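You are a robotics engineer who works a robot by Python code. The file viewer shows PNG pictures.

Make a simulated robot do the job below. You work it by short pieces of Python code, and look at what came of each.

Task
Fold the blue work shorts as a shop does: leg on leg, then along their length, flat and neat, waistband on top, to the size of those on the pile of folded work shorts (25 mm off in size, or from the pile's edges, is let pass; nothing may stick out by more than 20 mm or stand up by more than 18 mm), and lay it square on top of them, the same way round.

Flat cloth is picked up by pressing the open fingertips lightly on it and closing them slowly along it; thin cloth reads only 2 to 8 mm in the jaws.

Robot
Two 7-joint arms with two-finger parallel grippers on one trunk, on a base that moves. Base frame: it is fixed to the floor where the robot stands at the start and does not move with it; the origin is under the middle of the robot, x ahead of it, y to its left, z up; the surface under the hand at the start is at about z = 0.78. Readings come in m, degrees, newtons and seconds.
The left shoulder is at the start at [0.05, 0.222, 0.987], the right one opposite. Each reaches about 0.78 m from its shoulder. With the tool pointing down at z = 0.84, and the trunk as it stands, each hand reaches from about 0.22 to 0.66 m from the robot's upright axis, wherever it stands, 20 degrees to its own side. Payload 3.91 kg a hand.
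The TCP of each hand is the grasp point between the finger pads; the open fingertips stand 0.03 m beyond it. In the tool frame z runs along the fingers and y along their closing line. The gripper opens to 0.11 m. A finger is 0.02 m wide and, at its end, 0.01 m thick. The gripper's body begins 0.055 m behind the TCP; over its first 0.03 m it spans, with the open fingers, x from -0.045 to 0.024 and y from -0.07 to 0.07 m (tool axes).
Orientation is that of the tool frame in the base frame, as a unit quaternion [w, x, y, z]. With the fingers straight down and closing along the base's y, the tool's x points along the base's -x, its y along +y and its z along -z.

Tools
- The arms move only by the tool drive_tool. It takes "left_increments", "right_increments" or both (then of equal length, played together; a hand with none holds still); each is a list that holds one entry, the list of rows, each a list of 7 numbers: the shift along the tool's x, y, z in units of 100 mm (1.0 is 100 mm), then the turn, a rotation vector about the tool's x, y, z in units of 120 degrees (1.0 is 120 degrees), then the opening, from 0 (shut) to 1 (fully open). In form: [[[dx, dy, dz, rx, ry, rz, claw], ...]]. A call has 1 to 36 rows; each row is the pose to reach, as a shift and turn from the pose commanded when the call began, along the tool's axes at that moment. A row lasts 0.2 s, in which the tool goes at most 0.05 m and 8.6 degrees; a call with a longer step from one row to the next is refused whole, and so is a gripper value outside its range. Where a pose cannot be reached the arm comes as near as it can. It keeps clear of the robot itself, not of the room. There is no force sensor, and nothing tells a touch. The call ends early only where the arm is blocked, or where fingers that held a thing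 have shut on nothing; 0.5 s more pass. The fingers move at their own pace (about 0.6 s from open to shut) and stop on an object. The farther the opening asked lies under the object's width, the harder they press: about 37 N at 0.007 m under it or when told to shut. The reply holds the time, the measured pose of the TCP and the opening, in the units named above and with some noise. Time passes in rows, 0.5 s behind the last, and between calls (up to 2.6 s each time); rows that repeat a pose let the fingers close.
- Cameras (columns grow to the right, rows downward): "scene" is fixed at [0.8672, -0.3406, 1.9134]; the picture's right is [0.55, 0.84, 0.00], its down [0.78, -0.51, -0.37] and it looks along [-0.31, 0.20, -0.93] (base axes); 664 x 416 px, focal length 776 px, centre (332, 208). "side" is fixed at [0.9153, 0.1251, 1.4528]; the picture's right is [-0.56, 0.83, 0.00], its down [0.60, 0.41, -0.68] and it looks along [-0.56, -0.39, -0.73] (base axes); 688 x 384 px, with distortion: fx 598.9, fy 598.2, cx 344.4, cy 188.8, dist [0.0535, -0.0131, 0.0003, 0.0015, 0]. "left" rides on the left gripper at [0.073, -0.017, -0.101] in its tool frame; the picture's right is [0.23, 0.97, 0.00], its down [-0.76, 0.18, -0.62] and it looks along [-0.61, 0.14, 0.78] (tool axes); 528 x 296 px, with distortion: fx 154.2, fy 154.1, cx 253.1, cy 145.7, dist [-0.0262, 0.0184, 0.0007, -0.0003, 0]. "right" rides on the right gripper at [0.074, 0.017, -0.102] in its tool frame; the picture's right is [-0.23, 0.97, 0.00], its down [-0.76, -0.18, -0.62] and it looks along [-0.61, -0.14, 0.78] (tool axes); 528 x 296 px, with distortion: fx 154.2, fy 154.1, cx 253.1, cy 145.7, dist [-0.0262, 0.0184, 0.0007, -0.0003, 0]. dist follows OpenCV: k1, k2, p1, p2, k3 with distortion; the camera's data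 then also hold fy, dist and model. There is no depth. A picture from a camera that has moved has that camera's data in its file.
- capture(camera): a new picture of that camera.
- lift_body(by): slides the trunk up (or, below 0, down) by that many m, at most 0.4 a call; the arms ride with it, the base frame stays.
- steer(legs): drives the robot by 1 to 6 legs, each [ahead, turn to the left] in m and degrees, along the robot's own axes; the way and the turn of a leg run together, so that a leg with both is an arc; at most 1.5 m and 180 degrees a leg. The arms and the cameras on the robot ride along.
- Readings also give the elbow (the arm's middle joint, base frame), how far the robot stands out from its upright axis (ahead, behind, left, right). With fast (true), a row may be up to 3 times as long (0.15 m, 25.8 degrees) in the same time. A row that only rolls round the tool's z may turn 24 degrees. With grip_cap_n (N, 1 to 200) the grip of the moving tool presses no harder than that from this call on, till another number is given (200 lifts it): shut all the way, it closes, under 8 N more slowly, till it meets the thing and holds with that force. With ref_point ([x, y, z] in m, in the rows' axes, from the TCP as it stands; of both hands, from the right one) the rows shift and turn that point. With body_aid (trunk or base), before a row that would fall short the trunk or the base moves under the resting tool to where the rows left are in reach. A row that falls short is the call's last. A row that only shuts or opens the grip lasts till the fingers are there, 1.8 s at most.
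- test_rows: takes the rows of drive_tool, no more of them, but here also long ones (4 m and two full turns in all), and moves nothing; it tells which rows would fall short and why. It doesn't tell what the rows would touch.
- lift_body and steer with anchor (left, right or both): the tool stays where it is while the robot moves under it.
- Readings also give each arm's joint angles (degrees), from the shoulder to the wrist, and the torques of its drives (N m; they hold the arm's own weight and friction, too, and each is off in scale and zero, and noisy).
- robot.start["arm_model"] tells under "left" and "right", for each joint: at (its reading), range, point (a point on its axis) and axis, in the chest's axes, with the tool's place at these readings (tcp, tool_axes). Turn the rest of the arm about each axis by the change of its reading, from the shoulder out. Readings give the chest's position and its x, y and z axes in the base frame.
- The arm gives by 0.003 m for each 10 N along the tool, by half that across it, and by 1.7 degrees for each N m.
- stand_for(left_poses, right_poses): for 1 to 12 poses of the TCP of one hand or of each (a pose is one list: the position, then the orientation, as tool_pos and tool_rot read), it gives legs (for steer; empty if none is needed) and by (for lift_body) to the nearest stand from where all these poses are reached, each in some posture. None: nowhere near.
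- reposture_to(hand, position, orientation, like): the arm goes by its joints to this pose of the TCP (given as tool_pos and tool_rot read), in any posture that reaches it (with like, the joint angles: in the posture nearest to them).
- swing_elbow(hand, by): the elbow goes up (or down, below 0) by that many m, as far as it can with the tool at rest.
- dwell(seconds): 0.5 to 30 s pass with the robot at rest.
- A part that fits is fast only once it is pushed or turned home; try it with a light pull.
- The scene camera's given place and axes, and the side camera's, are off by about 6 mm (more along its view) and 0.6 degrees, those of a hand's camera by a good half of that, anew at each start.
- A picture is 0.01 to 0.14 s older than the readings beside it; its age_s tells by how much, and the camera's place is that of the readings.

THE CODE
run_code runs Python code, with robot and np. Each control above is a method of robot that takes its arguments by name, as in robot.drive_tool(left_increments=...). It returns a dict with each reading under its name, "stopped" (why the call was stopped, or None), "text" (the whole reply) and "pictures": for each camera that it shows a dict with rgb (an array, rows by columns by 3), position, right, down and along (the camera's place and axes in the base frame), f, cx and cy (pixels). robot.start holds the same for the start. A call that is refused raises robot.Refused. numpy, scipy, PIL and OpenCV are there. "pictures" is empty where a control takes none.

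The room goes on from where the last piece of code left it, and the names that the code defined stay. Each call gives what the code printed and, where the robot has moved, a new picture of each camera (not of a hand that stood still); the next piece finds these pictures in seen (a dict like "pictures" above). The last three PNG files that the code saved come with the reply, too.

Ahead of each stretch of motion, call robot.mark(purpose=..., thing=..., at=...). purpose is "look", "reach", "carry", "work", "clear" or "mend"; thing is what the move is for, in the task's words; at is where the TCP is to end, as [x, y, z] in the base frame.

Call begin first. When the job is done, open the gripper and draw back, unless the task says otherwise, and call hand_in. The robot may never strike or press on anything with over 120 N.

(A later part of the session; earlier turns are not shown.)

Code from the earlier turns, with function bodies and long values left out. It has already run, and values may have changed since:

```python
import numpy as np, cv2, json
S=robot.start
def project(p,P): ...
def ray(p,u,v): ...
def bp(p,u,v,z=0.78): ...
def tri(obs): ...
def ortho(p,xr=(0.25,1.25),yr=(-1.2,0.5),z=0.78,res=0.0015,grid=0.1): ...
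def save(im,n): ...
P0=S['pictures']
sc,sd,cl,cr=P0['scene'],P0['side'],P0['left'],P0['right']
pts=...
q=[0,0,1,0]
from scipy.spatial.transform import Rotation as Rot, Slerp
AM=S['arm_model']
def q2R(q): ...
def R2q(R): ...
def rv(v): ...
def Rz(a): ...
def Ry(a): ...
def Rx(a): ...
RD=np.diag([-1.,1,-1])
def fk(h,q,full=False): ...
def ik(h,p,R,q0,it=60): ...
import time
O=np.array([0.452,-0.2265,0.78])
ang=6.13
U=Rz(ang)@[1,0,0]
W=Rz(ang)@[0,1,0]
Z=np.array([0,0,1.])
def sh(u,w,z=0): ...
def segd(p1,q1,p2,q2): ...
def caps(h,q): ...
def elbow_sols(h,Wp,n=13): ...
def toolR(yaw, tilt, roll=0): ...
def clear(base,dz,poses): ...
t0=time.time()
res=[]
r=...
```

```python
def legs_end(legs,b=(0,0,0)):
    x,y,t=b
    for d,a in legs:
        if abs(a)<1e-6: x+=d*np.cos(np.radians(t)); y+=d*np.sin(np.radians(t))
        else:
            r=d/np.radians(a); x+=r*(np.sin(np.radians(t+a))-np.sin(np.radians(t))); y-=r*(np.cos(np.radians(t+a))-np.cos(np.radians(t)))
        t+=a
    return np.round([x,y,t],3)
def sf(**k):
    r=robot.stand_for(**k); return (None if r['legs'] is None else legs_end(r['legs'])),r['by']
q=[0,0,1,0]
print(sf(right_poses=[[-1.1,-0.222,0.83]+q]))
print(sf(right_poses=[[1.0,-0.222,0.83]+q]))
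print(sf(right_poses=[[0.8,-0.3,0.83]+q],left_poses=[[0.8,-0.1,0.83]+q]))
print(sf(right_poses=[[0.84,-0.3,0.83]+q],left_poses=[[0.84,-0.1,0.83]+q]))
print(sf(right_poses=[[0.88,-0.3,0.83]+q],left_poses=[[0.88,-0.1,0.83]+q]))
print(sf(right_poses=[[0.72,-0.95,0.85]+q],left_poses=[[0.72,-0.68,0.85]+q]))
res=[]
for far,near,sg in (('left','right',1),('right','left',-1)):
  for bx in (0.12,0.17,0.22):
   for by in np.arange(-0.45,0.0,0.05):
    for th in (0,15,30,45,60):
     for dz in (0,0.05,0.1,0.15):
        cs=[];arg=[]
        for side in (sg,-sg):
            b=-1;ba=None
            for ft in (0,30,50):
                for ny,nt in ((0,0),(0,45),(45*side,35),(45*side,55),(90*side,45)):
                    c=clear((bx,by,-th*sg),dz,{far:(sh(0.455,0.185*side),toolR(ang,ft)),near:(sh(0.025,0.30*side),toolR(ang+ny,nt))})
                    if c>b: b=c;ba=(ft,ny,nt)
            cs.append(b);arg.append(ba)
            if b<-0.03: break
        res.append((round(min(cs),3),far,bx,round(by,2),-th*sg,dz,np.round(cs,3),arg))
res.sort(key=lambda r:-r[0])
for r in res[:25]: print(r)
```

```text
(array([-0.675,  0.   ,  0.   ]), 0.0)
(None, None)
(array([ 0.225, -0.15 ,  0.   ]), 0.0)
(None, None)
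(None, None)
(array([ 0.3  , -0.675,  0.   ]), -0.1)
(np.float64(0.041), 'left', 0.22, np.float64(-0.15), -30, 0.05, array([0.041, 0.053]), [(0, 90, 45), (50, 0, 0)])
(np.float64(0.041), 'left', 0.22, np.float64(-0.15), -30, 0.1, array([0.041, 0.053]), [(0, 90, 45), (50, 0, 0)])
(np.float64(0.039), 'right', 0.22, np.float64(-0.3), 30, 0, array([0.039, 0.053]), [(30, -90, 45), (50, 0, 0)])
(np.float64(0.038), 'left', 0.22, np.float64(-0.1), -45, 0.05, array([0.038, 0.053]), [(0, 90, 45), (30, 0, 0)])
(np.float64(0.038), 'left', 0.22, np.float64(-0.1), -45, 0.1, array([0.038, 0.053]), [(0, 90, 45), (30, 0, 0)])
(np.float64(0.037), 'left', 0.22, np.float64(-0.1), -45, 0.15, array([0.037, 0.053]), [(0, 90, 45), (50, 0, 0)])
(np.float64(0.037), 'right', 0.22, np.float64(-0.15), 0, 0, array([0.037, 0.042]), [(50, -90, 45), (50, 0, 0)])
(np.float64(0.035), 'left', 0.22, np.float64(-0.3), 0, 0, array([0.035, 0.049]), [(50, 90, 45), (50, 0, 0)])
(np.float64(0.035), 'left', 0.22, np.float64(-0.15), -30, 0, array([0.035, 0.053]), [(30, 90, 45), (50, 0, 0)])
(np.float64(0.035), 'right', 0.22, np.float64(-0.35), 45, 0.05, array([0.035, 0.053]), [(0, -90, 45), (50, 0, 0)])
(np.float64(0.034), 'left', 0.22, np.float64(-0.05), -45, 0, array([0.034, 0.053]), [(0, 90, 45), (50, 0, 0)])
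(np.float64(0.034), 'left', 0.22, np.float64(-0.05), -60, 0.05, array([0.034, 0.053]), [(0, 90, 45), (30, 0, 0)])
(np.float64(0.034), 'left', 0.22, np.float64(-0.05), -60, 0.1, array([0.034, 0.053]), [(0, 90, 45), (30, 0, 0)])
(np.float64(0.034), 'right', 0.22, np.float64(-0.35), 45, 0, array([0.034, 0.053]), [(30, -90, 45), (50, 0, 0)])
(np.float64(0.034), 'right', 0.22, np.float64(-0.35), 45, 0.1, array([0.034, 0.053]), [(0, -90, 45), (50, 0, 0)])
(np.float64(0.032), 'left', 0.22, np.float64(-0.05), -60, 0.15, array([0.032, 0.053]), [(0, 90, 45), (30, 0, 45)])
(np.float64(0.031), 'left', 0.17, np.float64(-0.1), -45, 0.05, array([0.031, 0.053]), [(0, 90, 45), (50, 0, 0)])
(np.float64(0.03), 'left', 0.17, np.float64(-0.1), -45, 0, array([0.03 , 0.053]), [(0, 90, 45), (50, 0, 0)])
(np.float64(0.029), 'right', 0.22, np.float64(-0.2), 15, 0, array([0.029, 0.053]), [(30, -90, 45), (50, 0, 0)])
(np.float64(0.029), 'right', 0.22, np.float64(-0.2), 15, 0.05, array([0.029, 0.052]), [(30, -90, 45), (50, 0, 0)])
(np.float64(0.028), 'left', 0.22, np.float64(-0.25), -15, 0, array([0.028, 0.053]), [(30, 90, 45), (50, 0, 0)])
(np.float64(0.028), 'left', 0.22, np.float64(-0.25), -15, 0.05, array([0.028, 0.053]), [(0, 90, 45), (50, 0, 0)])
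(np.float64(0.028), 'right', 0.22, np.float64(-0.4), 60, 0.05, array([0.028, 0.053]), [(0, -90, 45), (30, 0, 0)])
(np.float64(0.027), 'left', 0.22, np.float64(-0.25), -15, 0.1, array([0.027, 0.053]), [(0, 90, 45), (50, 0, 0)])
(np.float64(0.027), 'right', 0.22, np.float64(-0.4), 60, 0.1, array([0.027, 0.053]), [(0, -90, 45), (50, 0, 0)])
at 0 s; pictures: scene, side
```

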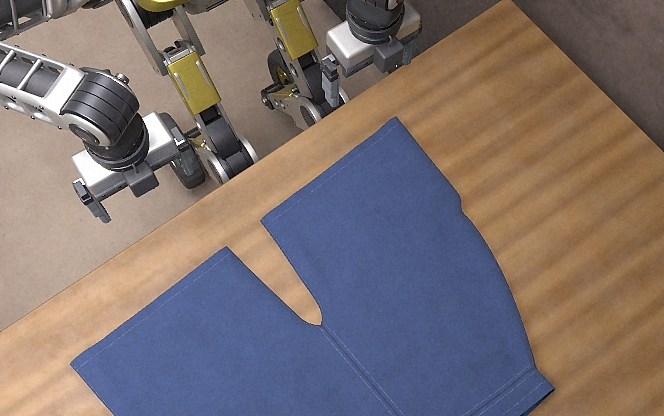

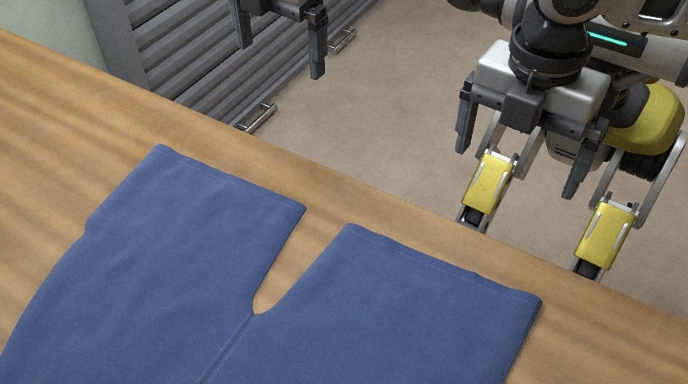

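```python
def pin(b,dz=0):
    Rb=Rz(b[2]); t=np.array([b[0],b[1],0.9874+dz]); out={}
    for h,sg in (('left',1),('right',-1)):
        L=[]
        for qq in ([90,0,0,35,0,0,0],[0,90,0,35,0,0,0],[150,20,0,35,0,0,0],[-40,50,0,35,0,0,0],[100,50,0,35,0,0,0],[60,-10,0,45,0,0,0]):
            p,R=fk(h,qq); L.append(list(map(float,Rb@p+t))+R2q(Rb@R))
        out[h+'_poses']=L
    return out
for b in [(0.225,-0.15,-45),(0.225,-0.15,-30),(0.225,0,-45),(0.225,-0.225,-45),(0.225,-0.225,30),(0.3,-0.6,0),(0.3,-0.45,0),(0.3,-0.675,30),(0.3,-0.675,90)]:
    t0=time.time(); print(b,sf(**pin(b)),round(time.time()-t0,1))
```

```text
(0.225, -0.15, -45) (None, None) 0.1
(0.225, -0.15, -30) (None, None) 0.1
(0.225, 0, -45) (None, None) 0.1
(0.225, -0.225, -45) (None, None) 0.1
(0.225, -0.225, 30) (None, None) 0.1
(0.3, -0.6, 0) (None, None) 0.1
(0.3, -0.45, 0) (None, None) 0.1
(0.3, -0.675, 30) (None, None) 0.1
(0.3, -0.675, 90) (None, None) 0.1
at 0 s; pictures: scene, side
```

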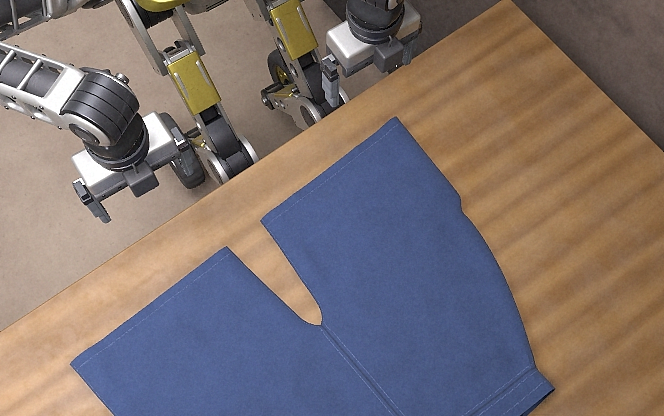

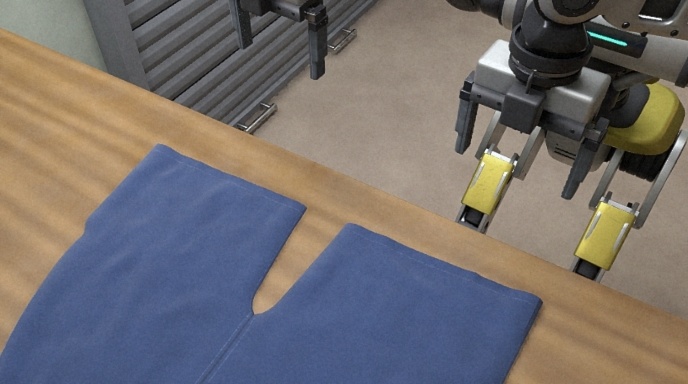

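```python
def pin(b,dz=0,r=0.53):
    Rb=Rz(b[2]); t=np.array([b[0],b[1],0.9874+dz]); out={}
    for h,sg in (('left',1),('right',-1)):
        L=[]
        for a in (-30,0,45,90):
            p=np.array([0.05,0.2222*sg,-0.15])+r*np.array([np.cos(np.radians(a)),sg*np.sin(np.radians(a)),0])
            L.append(list(map(float,Rb@p+t))+R2q(Rb@toolR(sg*a,0)))
        out[h+'_poses']=L
    return out
for b in [(0,0,0),(0.225,-0.15,-45),(0.225,-0.15,-30),(0.225,0,-45),(0.225,-0.225,-45),(0.225,-0.225,30),(0.3,-0.6,0),(0.3,-0.45,0),(0.3,-0.675,30),(0.3,-0.675,90)]:
    print(b,[sf(**pin(b,r=r)) for r in (0.5,0.53,0.55)])
```

```text
(0, 0, 0) [(array([0.075, 0.   , 0.   ]), 0.1), (array([0.075, 0.   , 0.   ]), 0.1), (array([0, 0, 0]), 0.1)]
(0.225, -0.15, -45) [(None, None), (None, None), (None, None)]
(0.225, -0.15, -30) [(None, None), (None, None), (None, None)]
(0.225, 0, -45) [(None, None), (None, None), (None, None)]
(0.225, -0.225, -45) [(None, None), (None, None), (None, None)]
(0.225, -0.225, 30) [(None, None), (None, None), (None, None)]
(0.3, -0.6, 0) [(None, None), (None, None), (None, None)]
(0.3, -0.45, 0) [(None, None), (None, None), (None, None)]
(0.3, -0.675, 30) [(None, None), (None, None), (None, None)]
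(0.3, -0.675, 90) [(None, None), (None, None), (None, None)]
at 0 s; pictures: scene, side
```

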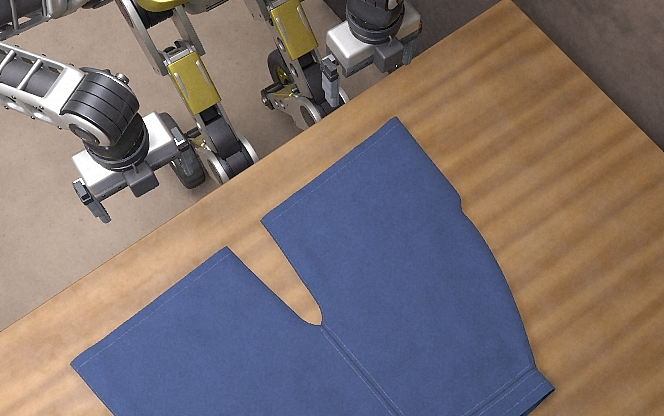

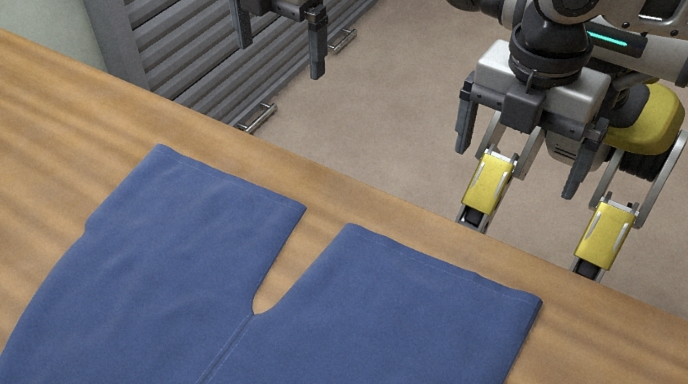

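```python
def aik(h,p,R,n=36):
    """all swivel solutions (chest frame); returns q[n,7], elbow[n,3], margin[n]"""
    sg=1 if h=='left' else -1
    s=np.array([0.05,0.2222*sg,0]); Wp=p-0.19*R[:,2]; d=Wp-s; D=np.linalg.norm(d)
    e0=np.array([0.02,0,-0.2976]); f0=np.array([-0.02,0,-0.288]); a=np.linalg.norm(e0); b=np.linalg.norm(f0)
    c=(D*D-a*a-b*b)/(2*a*b)
    if abs(c)>=1: return None
    q4=np.arccos(c)+np.arctan2(0.02,0.2976)+np.arctan2(0.02,0.288)
    R4=rv([0,-q4,0]); w0=e0+R4@f0; u0=w0/D; v0=e0-u0*(e0@u0); r=np.linalg.norm(v0); v0/=r
    F0=np.stack([u0,v0,np.cross(u0,v0)],1)
    u=d/D; up=Z-u*(u@Z); up/=np.linalg.norm(up); sd_=np.cross(up,u)*sg
    t=np.linspace(-np.pi,np.pi,n,endpoint=False)
    v=np.cos(t)[:,None]*up+np.sin(t)[:,None]*sd_
    F=np.stack([np.tile(u,(n,1)),v,np.cross(u,v)],2); Rs=F@F0.T
    E=s+u*(e0@u0)+r*v
    eu=Rot.from_matrix(Rs).as_euler('YXZ',degrees=True)
    Rw=np.transpose(Rs@R4,(0,2,1))@(R@RD.T)
    ew=Rot.from_matrix(Rw).as_euler('ZYZ',degrees=True)
    wrap=lambda x:(x+180)%360-180
    Q=[]
    for f1 in (0,1):
        e1=eu if not f1 else np.stack([eu[:,0]+180,180-eu[:,1],eu[:,2]+180],1)
        for f2 in (0,1):
            e2=ew if not f2 else np.stack([ew[:,0]+180,-ew[:,1],ew[:,2]+180],1)
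            Q.append(wrap(np.stack([-e1[:,0],sg*e1[:,1],sg*e1[:,2],np.full(n,np.degrees(q4)),sg*e2[:,0],-e2[:,1],sg*e2[:,2]],1)))
    Q=np.vstack(Q); E=np.tile(E,(4,1)); rg=AM[h]['rg']
    mg=np.minimum(Q-rg[:,0],rg[:,1]-Q).min(1)
    return Q,E,mg
import warnings; warnings.filterwarnings('ignore')
for h in AM:
    p,R=fk(h,AM[h]['q0']); Q,E,mg=aik(h,p,R,72)
    i=np.argmin(np.abs(Q-AM[h]['q0']).max(1)); print(h,Q[i].round(1),AM[h]['q0'],E[i].round(3))
def armcaps(h,base,dz,tip,R,mmin=4,n=24,k=5):
    Rb=Rz(base[2]); t=np.array([base[0],base[1],0.9874+dz])
    tip=Rb.T@(tip-t); R=Rb.T@R; z=R[:,2]; y=R[:,1]; Wp=tip-0.22*z
    so=aik(h,tip-0.03*z,R,n)
    if so is None or so[0][0,3]<20: return []
    Q,E,mg=so; ok=np.where((mg>mmin)&(E[:,2]+t[2]>0.86))[0]
    if len(ok)>k: ok=ok[np.linspace(0,len(ok)-1,k).astype(int)]
    s=np.array([0.05,0.2222*(1 if h=='left' else -1),0]); out=[]
    for i in ok:
        e=E[i]; a=[(s,e,0.055),(e,Wp,0.048),(Wp,tip-0.12*z,0.045),(tip-0.105*z-0.045*y,tip-0.105*z+0.045*y,0.04)]
        ca=min(segd(p,q,np.array([0,0,-0.3]),np.array([0,0,0.1]))-r-0.11 for p,q,r in a)
        out.append((a,ca,Q[i]))
    return out
def pairclear(A,B):
    best=-1;arg=None
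    for a,ca,qa in A:
        for b,cb,qb in B:
            c=min(ca,cb)
            if c>best:
                c=min(c,min(segd(p,q,p2,q2)-r-r2 for p,q,r in a for p2,q2,r2 in b))
                if c>best: best=c;arg=(qa,qb)
    return best,arg
t0=time.time();res=[]
far,near,sg='left','right',1
for bx in (0.15,0.22):
   for by in np.arange(-0.35,0.06,0.05):
    for th in (0,15,30,45,60):
     for dz in (0,0.08,0.16):
        cs=[];arg=[];base=(bx,by,-th*sg)
        for side in (sg,-sg):
            b=-1;ba=None
            FA={ft:armcaps(far,base,dz,sh(0.455,0.185*side),toolR(ang,ft)) for ft in (0,30,50)}
            if any(FA.values()):
              for ny,nt in ((0,0),(0,45),(45*side,35),(45*side,55),(90*side,45),(0,-30)):
                NA=armcaps(near,base,dz,sh(0.025,0.30*side),toolR(ang+ny,nt))
                for ft in FA:
                    c,_=pairclear(FA[ft],NA)
                    if c>b: b=c;ba=(ft,ny,nt)
            cs.append(b);arg.append(ba)
            if b<-0.03: break
        res.append((round(min(cs),3),far,bx,round(by,2),-th*sg,dz,np.round(cs,3),arg))
res.sort(key=lambda r:-r[0])
for r in res[:20]: print(r)
print(time.time()-t0)
```

```text
left [ 127.1   10.7  -99.9   74.7  -54.2   97.5 -116.8] [ 128.09   10.53 -101.32   74.66  -53.06   96.76 -117.36] [0.288 0.258 0.176]
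right [ 149.3   52.7 -129.4   91.6  -57.6  101.  -150. ] [ 147.99   53.35 -127.29   91.63  -58.43  101.86 -149.45] [ 0.159 -0.45   0.159]
(np.float64(0.044), 'left', 0.22, np.float64(-0.05), -45, 0, array([0.044, 0.063]), [(0, 90, 45), (50, 0, 0)])
(np.float64(0.038), 'left', 0.22, np.float64(-0.0), -60, 0.08, array([0.038, 0.063]), [(0, 90, 45), (50, 0, 45)])
(np.float64(0.009), 'left', 0.22, np.float64(-0.15), -60, 0.16, array([0.009, 0.063]), [(0, 0, 45), (0, 0, 0)])
(np.float64(0.007), 'left', 0.22, np.float64(-0.15), -60, 0.08, array([0.007, 0.063]), [(0, 0, 45), (0, 0, 0)])
(np.float64(-0.018), 'left', 0.22, np.float64(-0.1), -60, 0.16, array([-0.018,  0.063]), [(0, 0, 45), (30, 0, 0)])
(np.float64(-0.021), 'left', 0.22, np.float64(-0.1), -60, 0.08, array([-0.021,  0.063]), [(0, 0, 45), (30, 0, 0)])
(np.float64(-0.028), 'left', 0.22, np.float64(-0.0), -60, 0, array([-0.028,  0.063]), [(0, 45, 55), (30, 0, 45)])
(np.float64(-0.047), 'left', 0.22, np.float64(-0.05), -60, 0.08, array([-0.047]), [(0, 45, 55)])
(np.float64(-0.048), 'left', 0.22, np.float64(-0.15), -30, 0.16, array([-0.048]), [(0, 45, 55)])
(np.float64(-0.049), 'left', 0.22, np.float64(-0.1), -45, 0.16, array([-0.049]), [(0, 0, 45)])
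(np.float64(-0.049), 'left', 0.22, np.float64(-0.05), -60, 0.16, array([-0.049]), [(0, 45, 55)])
(np.float64(-0.054), 'left', 0.22, np.float64(-0.2), -60, 0.16, array([-0.054]), [(0, 45, 55)])
(np.float64(-0.057), 'left', 0.22, np.float64(-0.1), -45, 0.08, array([-0.057]), [(0, 0, 45)])
(np.float64(-0.074), 'left', 0.15, np.float64(-0.1), -60, 0.16, array([-0.074]), [(0, 45, 55)])
(np.float64(-0.082), 'left', 0.22, np.float64(-0.15), -45, 0.16, array([-0.082]), [(0, 45, 55)])
(np.float64(-0.092), 'left', 0.22, np.float64(-0.2), -30, 0.16, array([-0.092]), [(0, 45, 55)])
(np.float64(-0.117), 'left', 0.22, np.float64(-0.2), -45, 0.16, array([-0.117]), [(0, 45, 55)])
(-1, 'left', 0.15, np.float64(-0.35), 0, 0, array([-1]), [None])
(-1, 'left', 0.15, np.float64(-0.35), 0, 0.08, array([-1]), [None])
(-1, 'left', 0.15, np.float64(-0.35), 0, 0.16, array([-1]), [None])
2.1243796348571777
at 0 s; pictures: none, as the robot has not moved
```

```python
def xedge(y): return 0.350-0.062*y
def foldpts(s,k=0.7):
    f=np.pi*s
    return sh(0.025,0.30*np.cos(f),0.30*k*np.sin(f)),sh(0.455,0.185*np.cos(f),0.185*k*np.sin(f))
def feas(base,dz,s):
    n,f=foldpts(s); b=-1;ba=None
    fo=[(t,r) for t in (0,25,45) for r in ((0,) if s<0.1 else (0,30))]
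    FA={o:armcaps('right',base,dz,f,toolR(ang,*o),mmin=6,k=3) for o in fo}
    if not any(FA.values()): return -1,None
    for nt in (0,25,45):
        NA=armcaps('left',base,dz,n,toolR(ang,nt),mmin=6,k=3)
        for o in FA:
            c,_=pairclear(FA[o],NA)
            if c>b+0.005: b=c;ba=(o,nt)
    return b,ba
t0=time.time()
ss=np.linspace(0,1,9)
for dz in (0,0.1):
  for th in (15,30,45,60,75,95):
    print('dz',dz,'th',th)
    for by in np.arange(-0.15,-0.85,-0.07):
        base=(xedge(by)-0.14,by,th)
        row=[feas(base,dz,s)[0] for s in ss]
        if max(row)>0: print('   %.2f'%by,' '.join('%3d'%(c*1000) if c>0 else '  .' for c in row))
print(time.time()-t0)
```

```text
dz 0 th 15
   -0.15   .  62  62  62  61   .   .   .   .
   -0.22   .  62  62  62  62   .   .   .   .
   -0.29   .  62  62  62  62  62   .   .   .
   -0.36   .   .   .  62  62  62  51   .   .
   -0.43   .   .   .   .  62  62  62  30   .
   -0.50   .   .   .   .   .  62  62  58  55
   -0.57   .   .   .   .   .   .  62  62  62
   -0.64   .   .   .   .   .   .   .  57  61
dz 0 th 30
   -0.15  62  62  62  57  24   .   .   .   .
   -0.22  62  62  62  62  61   .   .   .   .
   -0.29  62  62  62  62  62  30   .   .   .
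   -0.36   .  62  62  62  62  60   .   .   .
   -0.43   .   .  62  62  62  62  45   .   .
   -0.50   .   .   .   .  62  62  62  45   .
   -0.57   .   .   .   .   .  62  62  57  62
   -0.64   .   .   .   .   .   .  62  62  62
   -0.71   .   .   .   .   .   .   .  62  62
dz 0 th 45
   -0.15  62  62  62  59   .   .   .   .   .
   -0.22  62  62  62  62  24   .   .   .   .
   -0.29  62  62  62  62  61   .   .   .   .
   -0.36  62  62  62  62  62  48   .   .   .
   -0.43   .  62  62  62  62  62   .   .   .
   -0.50   .   .  62  62  62  62  61   .   .
   -0.57   .   .   .  62  62  62  62  61  17
   -0.64   .   .   .   .   .  62  62  62  62
   -0.71   .   .   .   .   .   .  62  62  62
   -0.78   .   .   .   .   .   .   .  62  62
dz 0 th 60
   -0.15  62  62  61   6   .   .   .   .   .
   -0.22  62  62  62  58   2   .   .   .   .
   -0.29  62  62  62  62  34   .   .   .   .
   -0.36  62  62  62  62  60   .   .   .   .
   -0.43  62  62  62  62  62  38   .   .   .
   -0.50   .  62  62  62  62  62   .   .   .
   -0.57   .   .  62  62  62  62  60   .   .
   -0.64   .   .   .  62  62  62  62  61  40
   -0.71   .   .   .   .   .  62  62  62  62
   -0.78   .   .   .   .   .   .  62  62  62
dz 0 th 75
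   -0.15  60  62  13   .   .   .   .   .   .
   -0.22  62  61  57  15   .   .   .   .   .
   -0.29  62  62  61  62   7   .   .   .   .
   -0.36  62  62  62  59  43   .   .   .   .
   -0.43  61  61  62  61  62   2   .   .   .
   -0.50  62  62  62  60  58  52   .   .   .
   -0.57   .  62  62  62  59  62   7   .   .
   -0.64   .   .  62  62  62  59  62  10   .
   -0.71   .   .   .   .  62  59  59  61  61
   -0.78   .   .   .   .   .  62  60  60  62
dz 0 th 95
   -0.15  61  16   .   .   .   .   .   .   .
   -0.22  61  60   3   .   .   .   .   .   .
   -0.29  62  61  60   9   .   .   .   .   .
   -0.36  60  60  60  58   4   .   .   .   .
   -0.43  62  62  62  59  37   .   .   .   .
   -0.50   .   .  62  62  62   .   .   .   .
   -0.57   .   .   .  62  62  44   .   .   .
   -0.64   .   .   .   .  62  62   .   .   .
   -0.71   .   .   .   .  61  62  60  13  40
   -0.78   .   .   .   .   .  62  62  61  62
dz 0.1 th 15
   -0.15  62   .  62  62  53   .   .   .   .
   -0.22   .   .  62  62  62   .   .   .   .
   -0.29   .  61  62  62  61  52   .   .   .
   -0.36   .   .   .  62  62  62  14   .   .
   -0.43   .   .   .   .  62  62  55   6  40
   -0.50   .   .   .   .   .  62  62  37  56
   -0.57   .   .   .   .   .   .  62  62  62
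dz 0.1 th 30
   -0.15  62  62  62  62   .   .   .   .   .
   -0.22  62  62  62  62  53   .   .   .   .
   -0.29   .  62  62  62  62   .   .   .   .
   -0.36   .  62  62  62  62  62   .   .   .
   -0.43   .   .  62  62  62  62  55   .   .
   -0.50   .   .   .   .  62  62  62  61  60
   -0.57   .   .   .   .   .  62  62  61  62
   -0.64   .   .   .   .   .   .  62  62  62
   -0.71   .   .   .   .   .   .   .  62   .
dz 0.1 th 45
   -0.15  62  62  62  35   .   .   .   .   .
   -0.22  62  62  62  62   .   .   .   .   .
   -0.29  62  62  62  62  57   .   .   .   .
   -0.36  62  62  62  62  62   0   .   .   .
   -0.43   .  62  62  62  62  62   .   .   .
   -0.50   .   .  62  62  62  62  60   .   .
   -0.57   .   .   .   .  62  62  62  61  60
   -0.64   .   .   .   .   .  62  62  62  62
   -0.71   .   .   .   .   .   .  62  62  62
   -0.78   .   .   .   .   .   .   .  62  62
dz 0.1 th 60
   -0.15  62  62  61   .   .   .   .   .   .
   -0.22  62  62  62  41   .   .   .   .   .
   -0.29  62  62  62  62   .   .   .   .   .
   -0.36  62  62  62  62  61   .   .   .   .
   -0.43  62  62  62  62  62  16   .   .   .
   -0.50   .  62  62  62  62  62   .   .   .
   -0.57   .   .  62  62  62  62  61   .   .
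   -0.64   .   .   .  62  62  62  62  60  40
   -0.71   .   .   .   .  62  62  62  62  62
   -0.78   .   .   .   .   .   .  62  62  62
dz 0.1 th 75
   -0.15  60  62  25   .   .   .   .   .   .
   -0.22  62  62  62   .   .   .   .   .   .
   -0.29  62  62  61  49   .   .   .   .   .
   -0.36  62  62  62  61   3   .   .   .   2
   -0.43  60  60  62  62  61   .   .   .   .
   -0.50  62  62  61  62  61  29   .   .   .
   -0.57   .  62  62  61  62  62  20   .   .
   -0.64   .   .  62  62  62  61  62  51  34
   -0.71   .   .   .   .  62  62  60  59  61
   -0.78   .   .   .   .   .  61  62  60  62
dz 0.1 th 95
   -0.15  59  41   .   .   .   .   .   .   .
   -0.22  61  60  37   .   .   4  34  35  38
   -0.29  61  61  61   .   .   .  20  37  44
   -0.36  62  61  61  49   .   .   .  10  31
   -0.43  61  62  60  61   3   .   .   .   .
   -0.50   .   .  62  60  59   .   .   .   .
   -0.57   .   .   .  62  60  29   .   .   .
   -0.64   .   .   .  60  62  62  29   .   .
   -0.71   .   .   .   .  62  62  62  59  39
   -0.78   .   .   .   .   .  62  62  62  62
5.954720735549927
at 0 s; pictures: none, as the robot has not moved
```

```python
def show(r):
    print({k:(np.round(v,4).tolist() if not isinstance(v,str) and v is not None else v) for k,v in r.items() if k not in('text','pictures','chest axes','arm_model')})
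legs=[[0.06,-76],[0.39,0],[0.08,81]]
print(legs_end(legs))
robot.mark(purpose='reach',thing='blue work shorts',at=[0.62,-0.76,1.02])
r=robot.steer(legs=legs); show(r); print(r['text']); last=r
```

```text
[ 0.198 -0.455  5.   ]
{'stopped': None, 'clock': 9.2, 'left_tool_pos': [0.6238, -0.4005, 1.0226], 'left_tool_rot': [0.0, -0.043, 0.999, 0.0], 'left_grip_width': 0.11, 'left_joint angles': [128.0, 10.5, -101.2, 74.7, -53.2, 96.8, -117.3], 'left_joint torques': [10.99, 1.13, 6.35, -3.8, -0.2, -0.16, 0.04], 'left_elbow': [0.459, -0.168, 1.167], 'right_tool_pos': [0.632, -0.7365, 1.0218], 'right_tool_rot': [0.0, -0.042, 0.999, 0.0], 'right_grip_width': 0.11, 'right_joint angles': [147.8, 53.4, -127.1, 91.6, -58.5, 101.9, -149.4], 'right_joint torques': [8.7, -4.72, 5.13, -2.49, 0.05, -0.02, -0.03], 'right_elbow': [0.394, -0.884, 1.142], 'trunk travel left (down, up)': [-0.229, 0.253], 'robot x, y, heading': [0.1916, -0.4433, 4.6], 'stands out': [0.48, 0.29, 0.32, 0.52], 'chest position': [0.1954, -0.4481, 0.9874]}
clock: 9.2
left_tool_pos: [0.6238, -0.4005, 1.0226]
left_tool_rot: [0.0, -0.043, 0.999, 0.0]
left_grip_width: 0.11
left_joint angles: [128.0, 10.5, -101.2, 74.7, -53.2, 96.8, -117.3]
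left_joint torques: [10.99, 1.13, 6.35, -3.8, -0.2, -0.16, 0.04]
left_elbow: [0.459, -0.168, 1.167]
right_tool_pos: [0.632, -0.7365, 1.0218]
right_tool_rot: [0.0, -0.042, 0.999, 0.0]
right_grip_width: 0.11
right_joint angles: [147.8, 53.4, -127.1, 91.6, -58.5, 101.9, -149.4]
right_joint torques: [8.7, -4.72, 5.13, -2.49, 0.05, -0.02, -0.03]
right_elbow: [0.394, -0.884, 1.142]
trunk travel left (down, up): [-0.229, 0.253]
robot x, y, heading: [0.1916, -0.4433, 4.6]
stands out: [0.48, 0.29, 0.32, 0.52]
chest position: [0.1954, -0.4481, 0.9874]
chest axes: [[0.9965, 0.0837, 0.0], [-0.0837, 0.9965, 0.0002], [0.0, -0.0002, 1.0]]
at 9 s; pictures: scene, right, left, side
```

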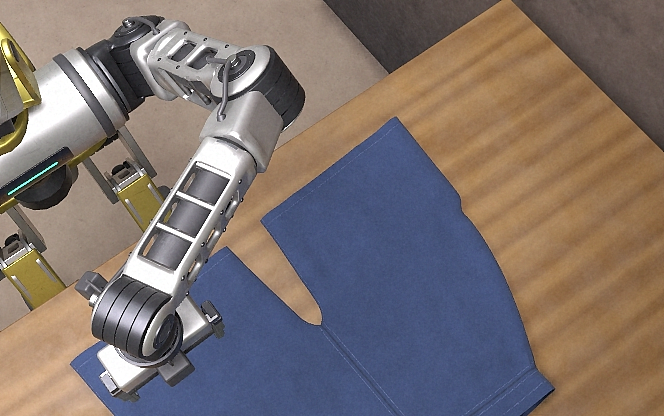

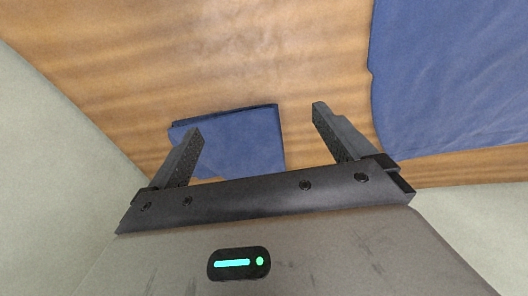

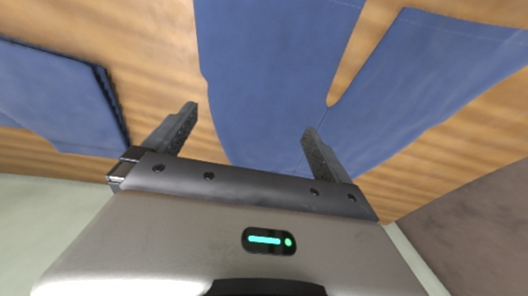

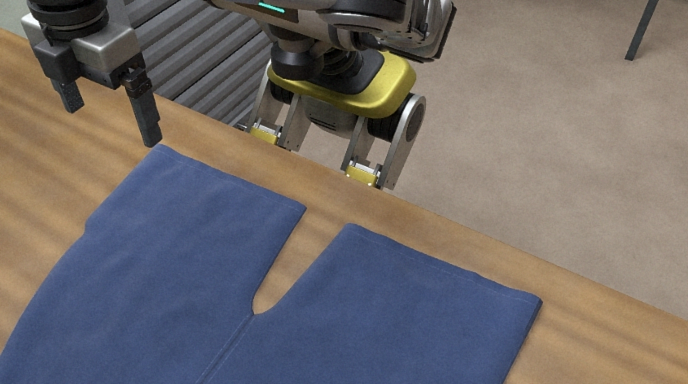

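```python
def avg(cam,n=6):
    ps=[robot.capture(camera=cam)['pictures'][cam] for _ in range(n)]
    p=dict(ps[-1]); p['rgb']=np.mean([x['rgb'].astype(float) for x in ps],0).round().astype(np.uint8)
    for k in('position','right','down','along'): p[k]=np.mean([x[k] for x in ps],0)
    return p
def crop(p,box,s,g=1.0):
    a=p['rgb'][box[1]:box[3],box[0]:box[2]]
    a=(255*(a/255.)**g).astype(np.uint8)
    return cv2.resize(a,None,fx=s,fy=s,interpolation=cv2.INTER_CUBIC)
P1={c:avg(c) for c in('left','right')}
save(crop(P1['right'],(150,85,310,200),8,0.7),'a.png')
save(crop(P1['left'],(0,25,160,175),7,0.7),'b.png')
save(np.hstack([ortho(P1[c],(0.6,1.1),(-1.05,-0.3),z=0.81,res=0.001,grid=0.05) for c in('left','right')]),'c.png')
```

```text
at 9 s; pictures: a.png, b.png, c.png
```

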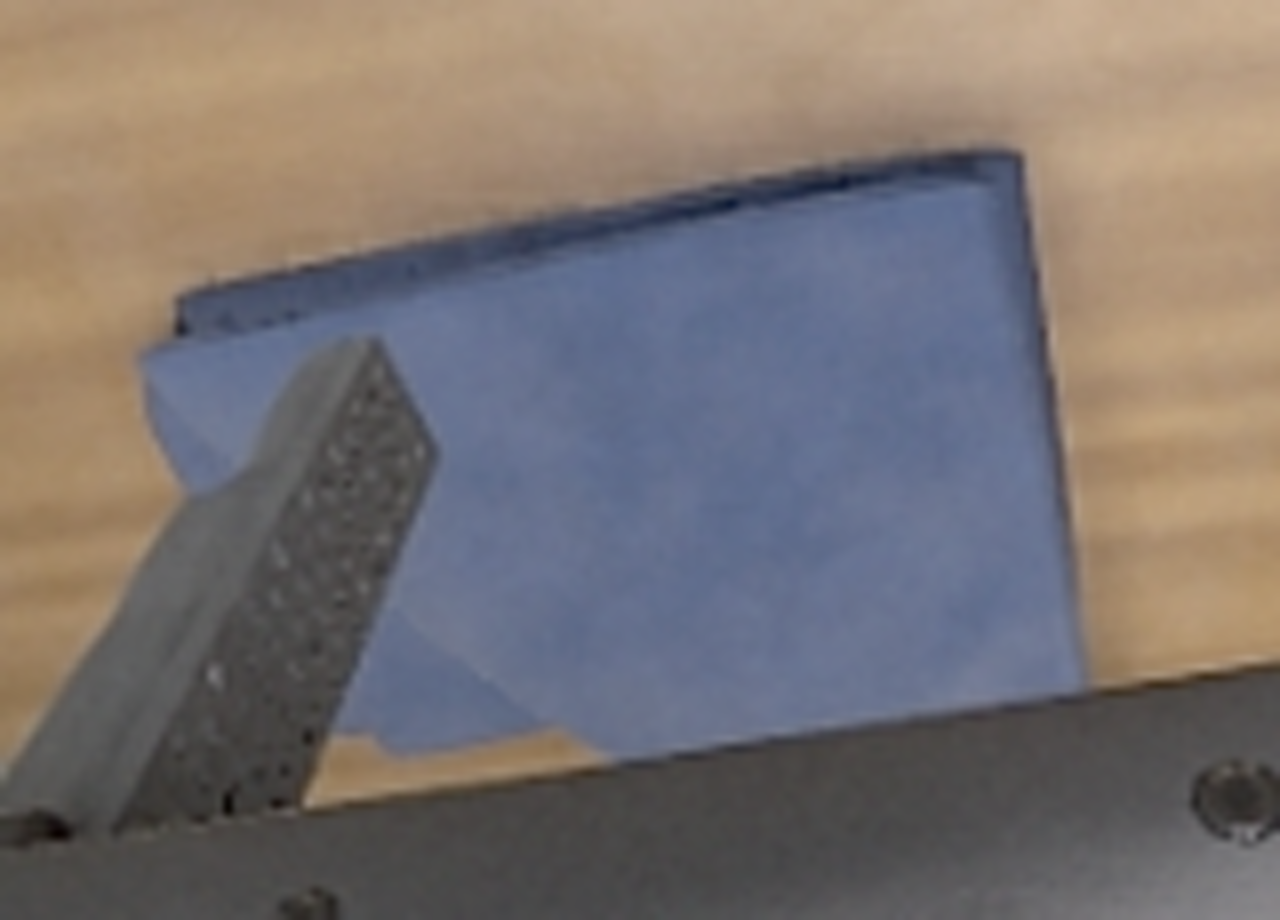

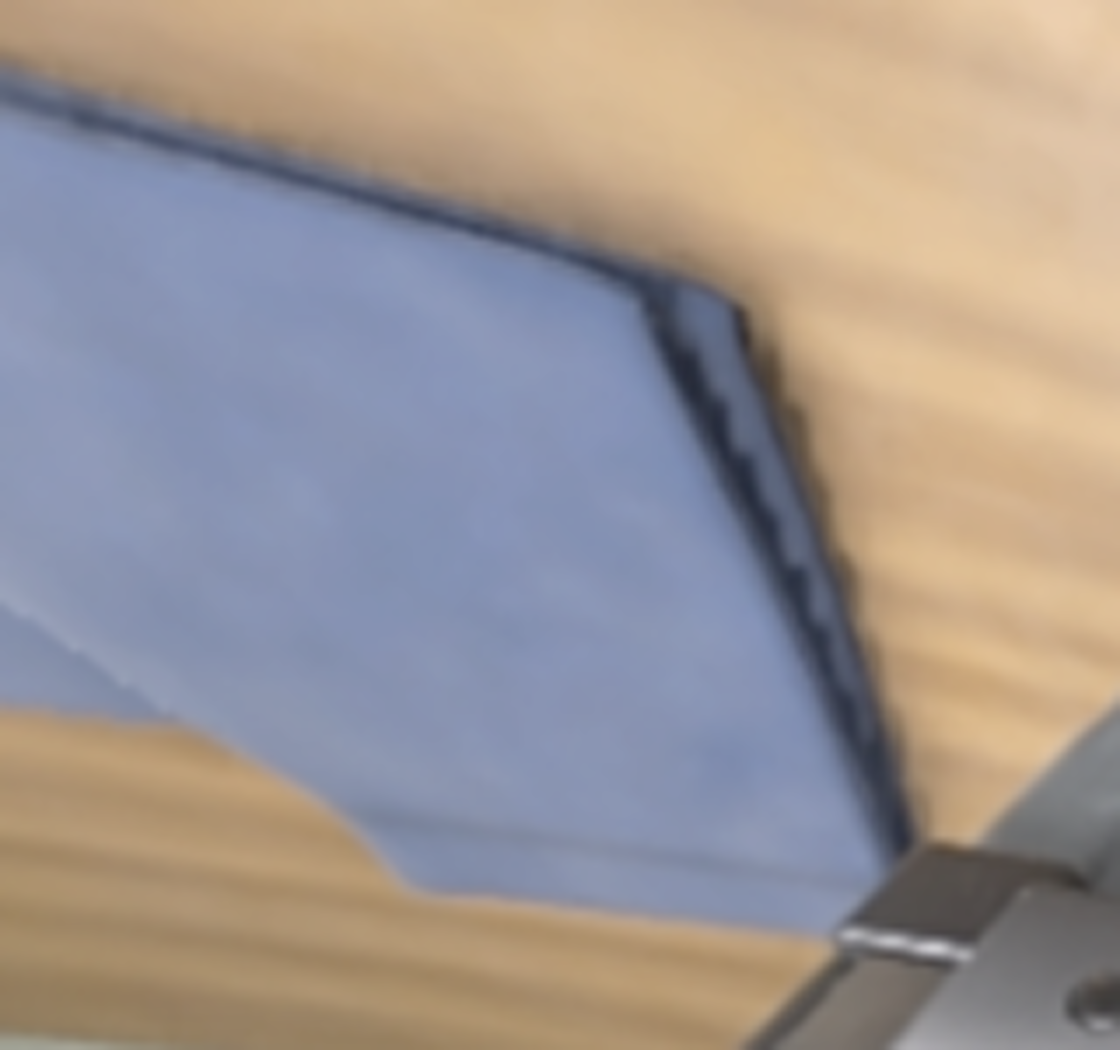

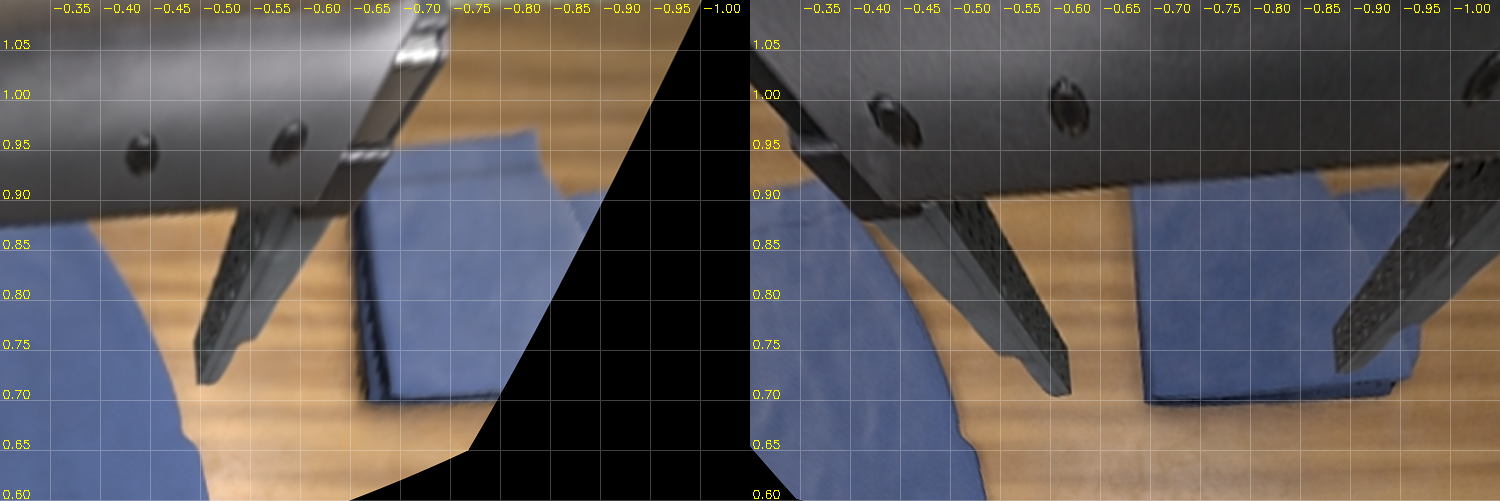

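```python
L1,R1=P1['left'],P1['right']
fa=lambda x,y:(R1,150+(x+0.5)/8-0.5,85+(y+0.5)/8-0.5)
fb=lambda x,y:(L1,0+(x+0.5)/7-0.5,25+(y+0.5)/7-0.5)
print('top near-left',tri([fa(985,187),fb(635,298)]))
print('bottom near-left',tri([fa(1020,152),fb(745,305)]))
print('side seam x hem',tri([fa(558,729),fb(178,722)]))
print('top near-right',tri([fa(140,358),(cr,324/3,603/3)]))
print('bottom near-right',tri([fa(178,298),(cr,331/3,589/3)]))
for z in (0.78,0.79,0.80,0.81,0.82,0.83):
    print(z,'nl',bp(*fa(985,187),z)[:2].round(3),bp(*fb(635,298),z)[:2].round(3),'nr',bp(*fa(140,358),z)[:2].round(3),'hem',bp(*fa(385,755),z)[:2].round(3),'waistR',bp(*fb(412,888),z)[:2].round(3),'bl',bp(*fa(1020,152),z)[:2].round(3),bp(*fb(745,305),z)[:2].round(3))
save(np.vstack([ortho(P1[c],(0.3,1.15),(-1.2,0.3),z=0.78,res=0.0012,grid=0.1) for c in('left','right')]),'c.png')
P1['side']=avg('side',3);P1['scene']=avg('scene',3)
save(crop(P1['side'],(220,0,480,220),5,0.7),'a.png')
save(crop(P1['scene'],(0,0,240,330),4,0.7),'b.png')
```

```text
top near-left (array([ 0.71368502, -0.70330905,  0.79511173]), [array([-0. ,  0.1]), array([ 0. , -0.1])])
bottom near-left (array([ 0.71437263, -0.69082528,  0.77528228]), [array([0. , 0.4]), array([ 0. , -0.5])])
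side seam x hem (array([ 0.92099534, -0.88900908,  0.79521581]), [array([-0. , -0.4]), array([-0.3,  0.5])])
top near-right (array([ 0.73116541, -0.97169672,  0.79443681]), [array([-0.4, -0.4]), array([0.3, 0.2])])
bottom near-right (array([ 0.71686928, -0.95557468,  0.78564027]), [array([-0.4, -0.4]), array([0.3, 0.2])])
0.78 nl [ 0.721 -0.702] [ 0.721 -0.716] nr [ 0.74  -0.982] hem [ 0.946 -0.976] waistR [ 1.009 -0.873] bl [ 0.711 -0.691] [ 0.713 -0.688]
0.79 nl [ 0.716 -0.703] [ 0.716 -0.708] nr [ 0.735 -0.975] hem [ 0.934 -0.969] waistR [ 0.995 -0.86 ] bl [ 0.707 -0.692] [ 0.709 -0.68 ]
0.8 nl [ 0.711 -0.704] [ 0.711 -0.699] nr [ 0.729 -0.967] hem [ 0.923 -0.961] waistR [ 0.982 -0.847] bl [ 0.702 -0.693] [ 0.704 -0.672]
0.81 nl [ 0.706 -0.704] [ 0.707 -0.691] nr [ 0.724 -0.96 ] hem [ 0.912 -0.954] waistR [ 0.969 -0.834] bl [ 0.698 -0.694] [ 0.699 -0.664]
0.82 nl [ 0.702 -0.705] [ 0.702 -0.682] nr [ 0.719 -0.952] hem [ 0.9   -0.947] waistR [ 0.956 -0.821] bl [ 0.693 -0.695] [ 0.695 -0.657]
0.83 nl [ 0.697 -0.706] [ 0.697 -0.674] nr [ 0.713 -0.945] hem [ 0.889 -0.94 ] waistR [ 0.942 -0.808] bl [ 0.689 -0.696] [ 0.69  -0.649]
at 9 s; pictures: c.png, a.png, b.png
```

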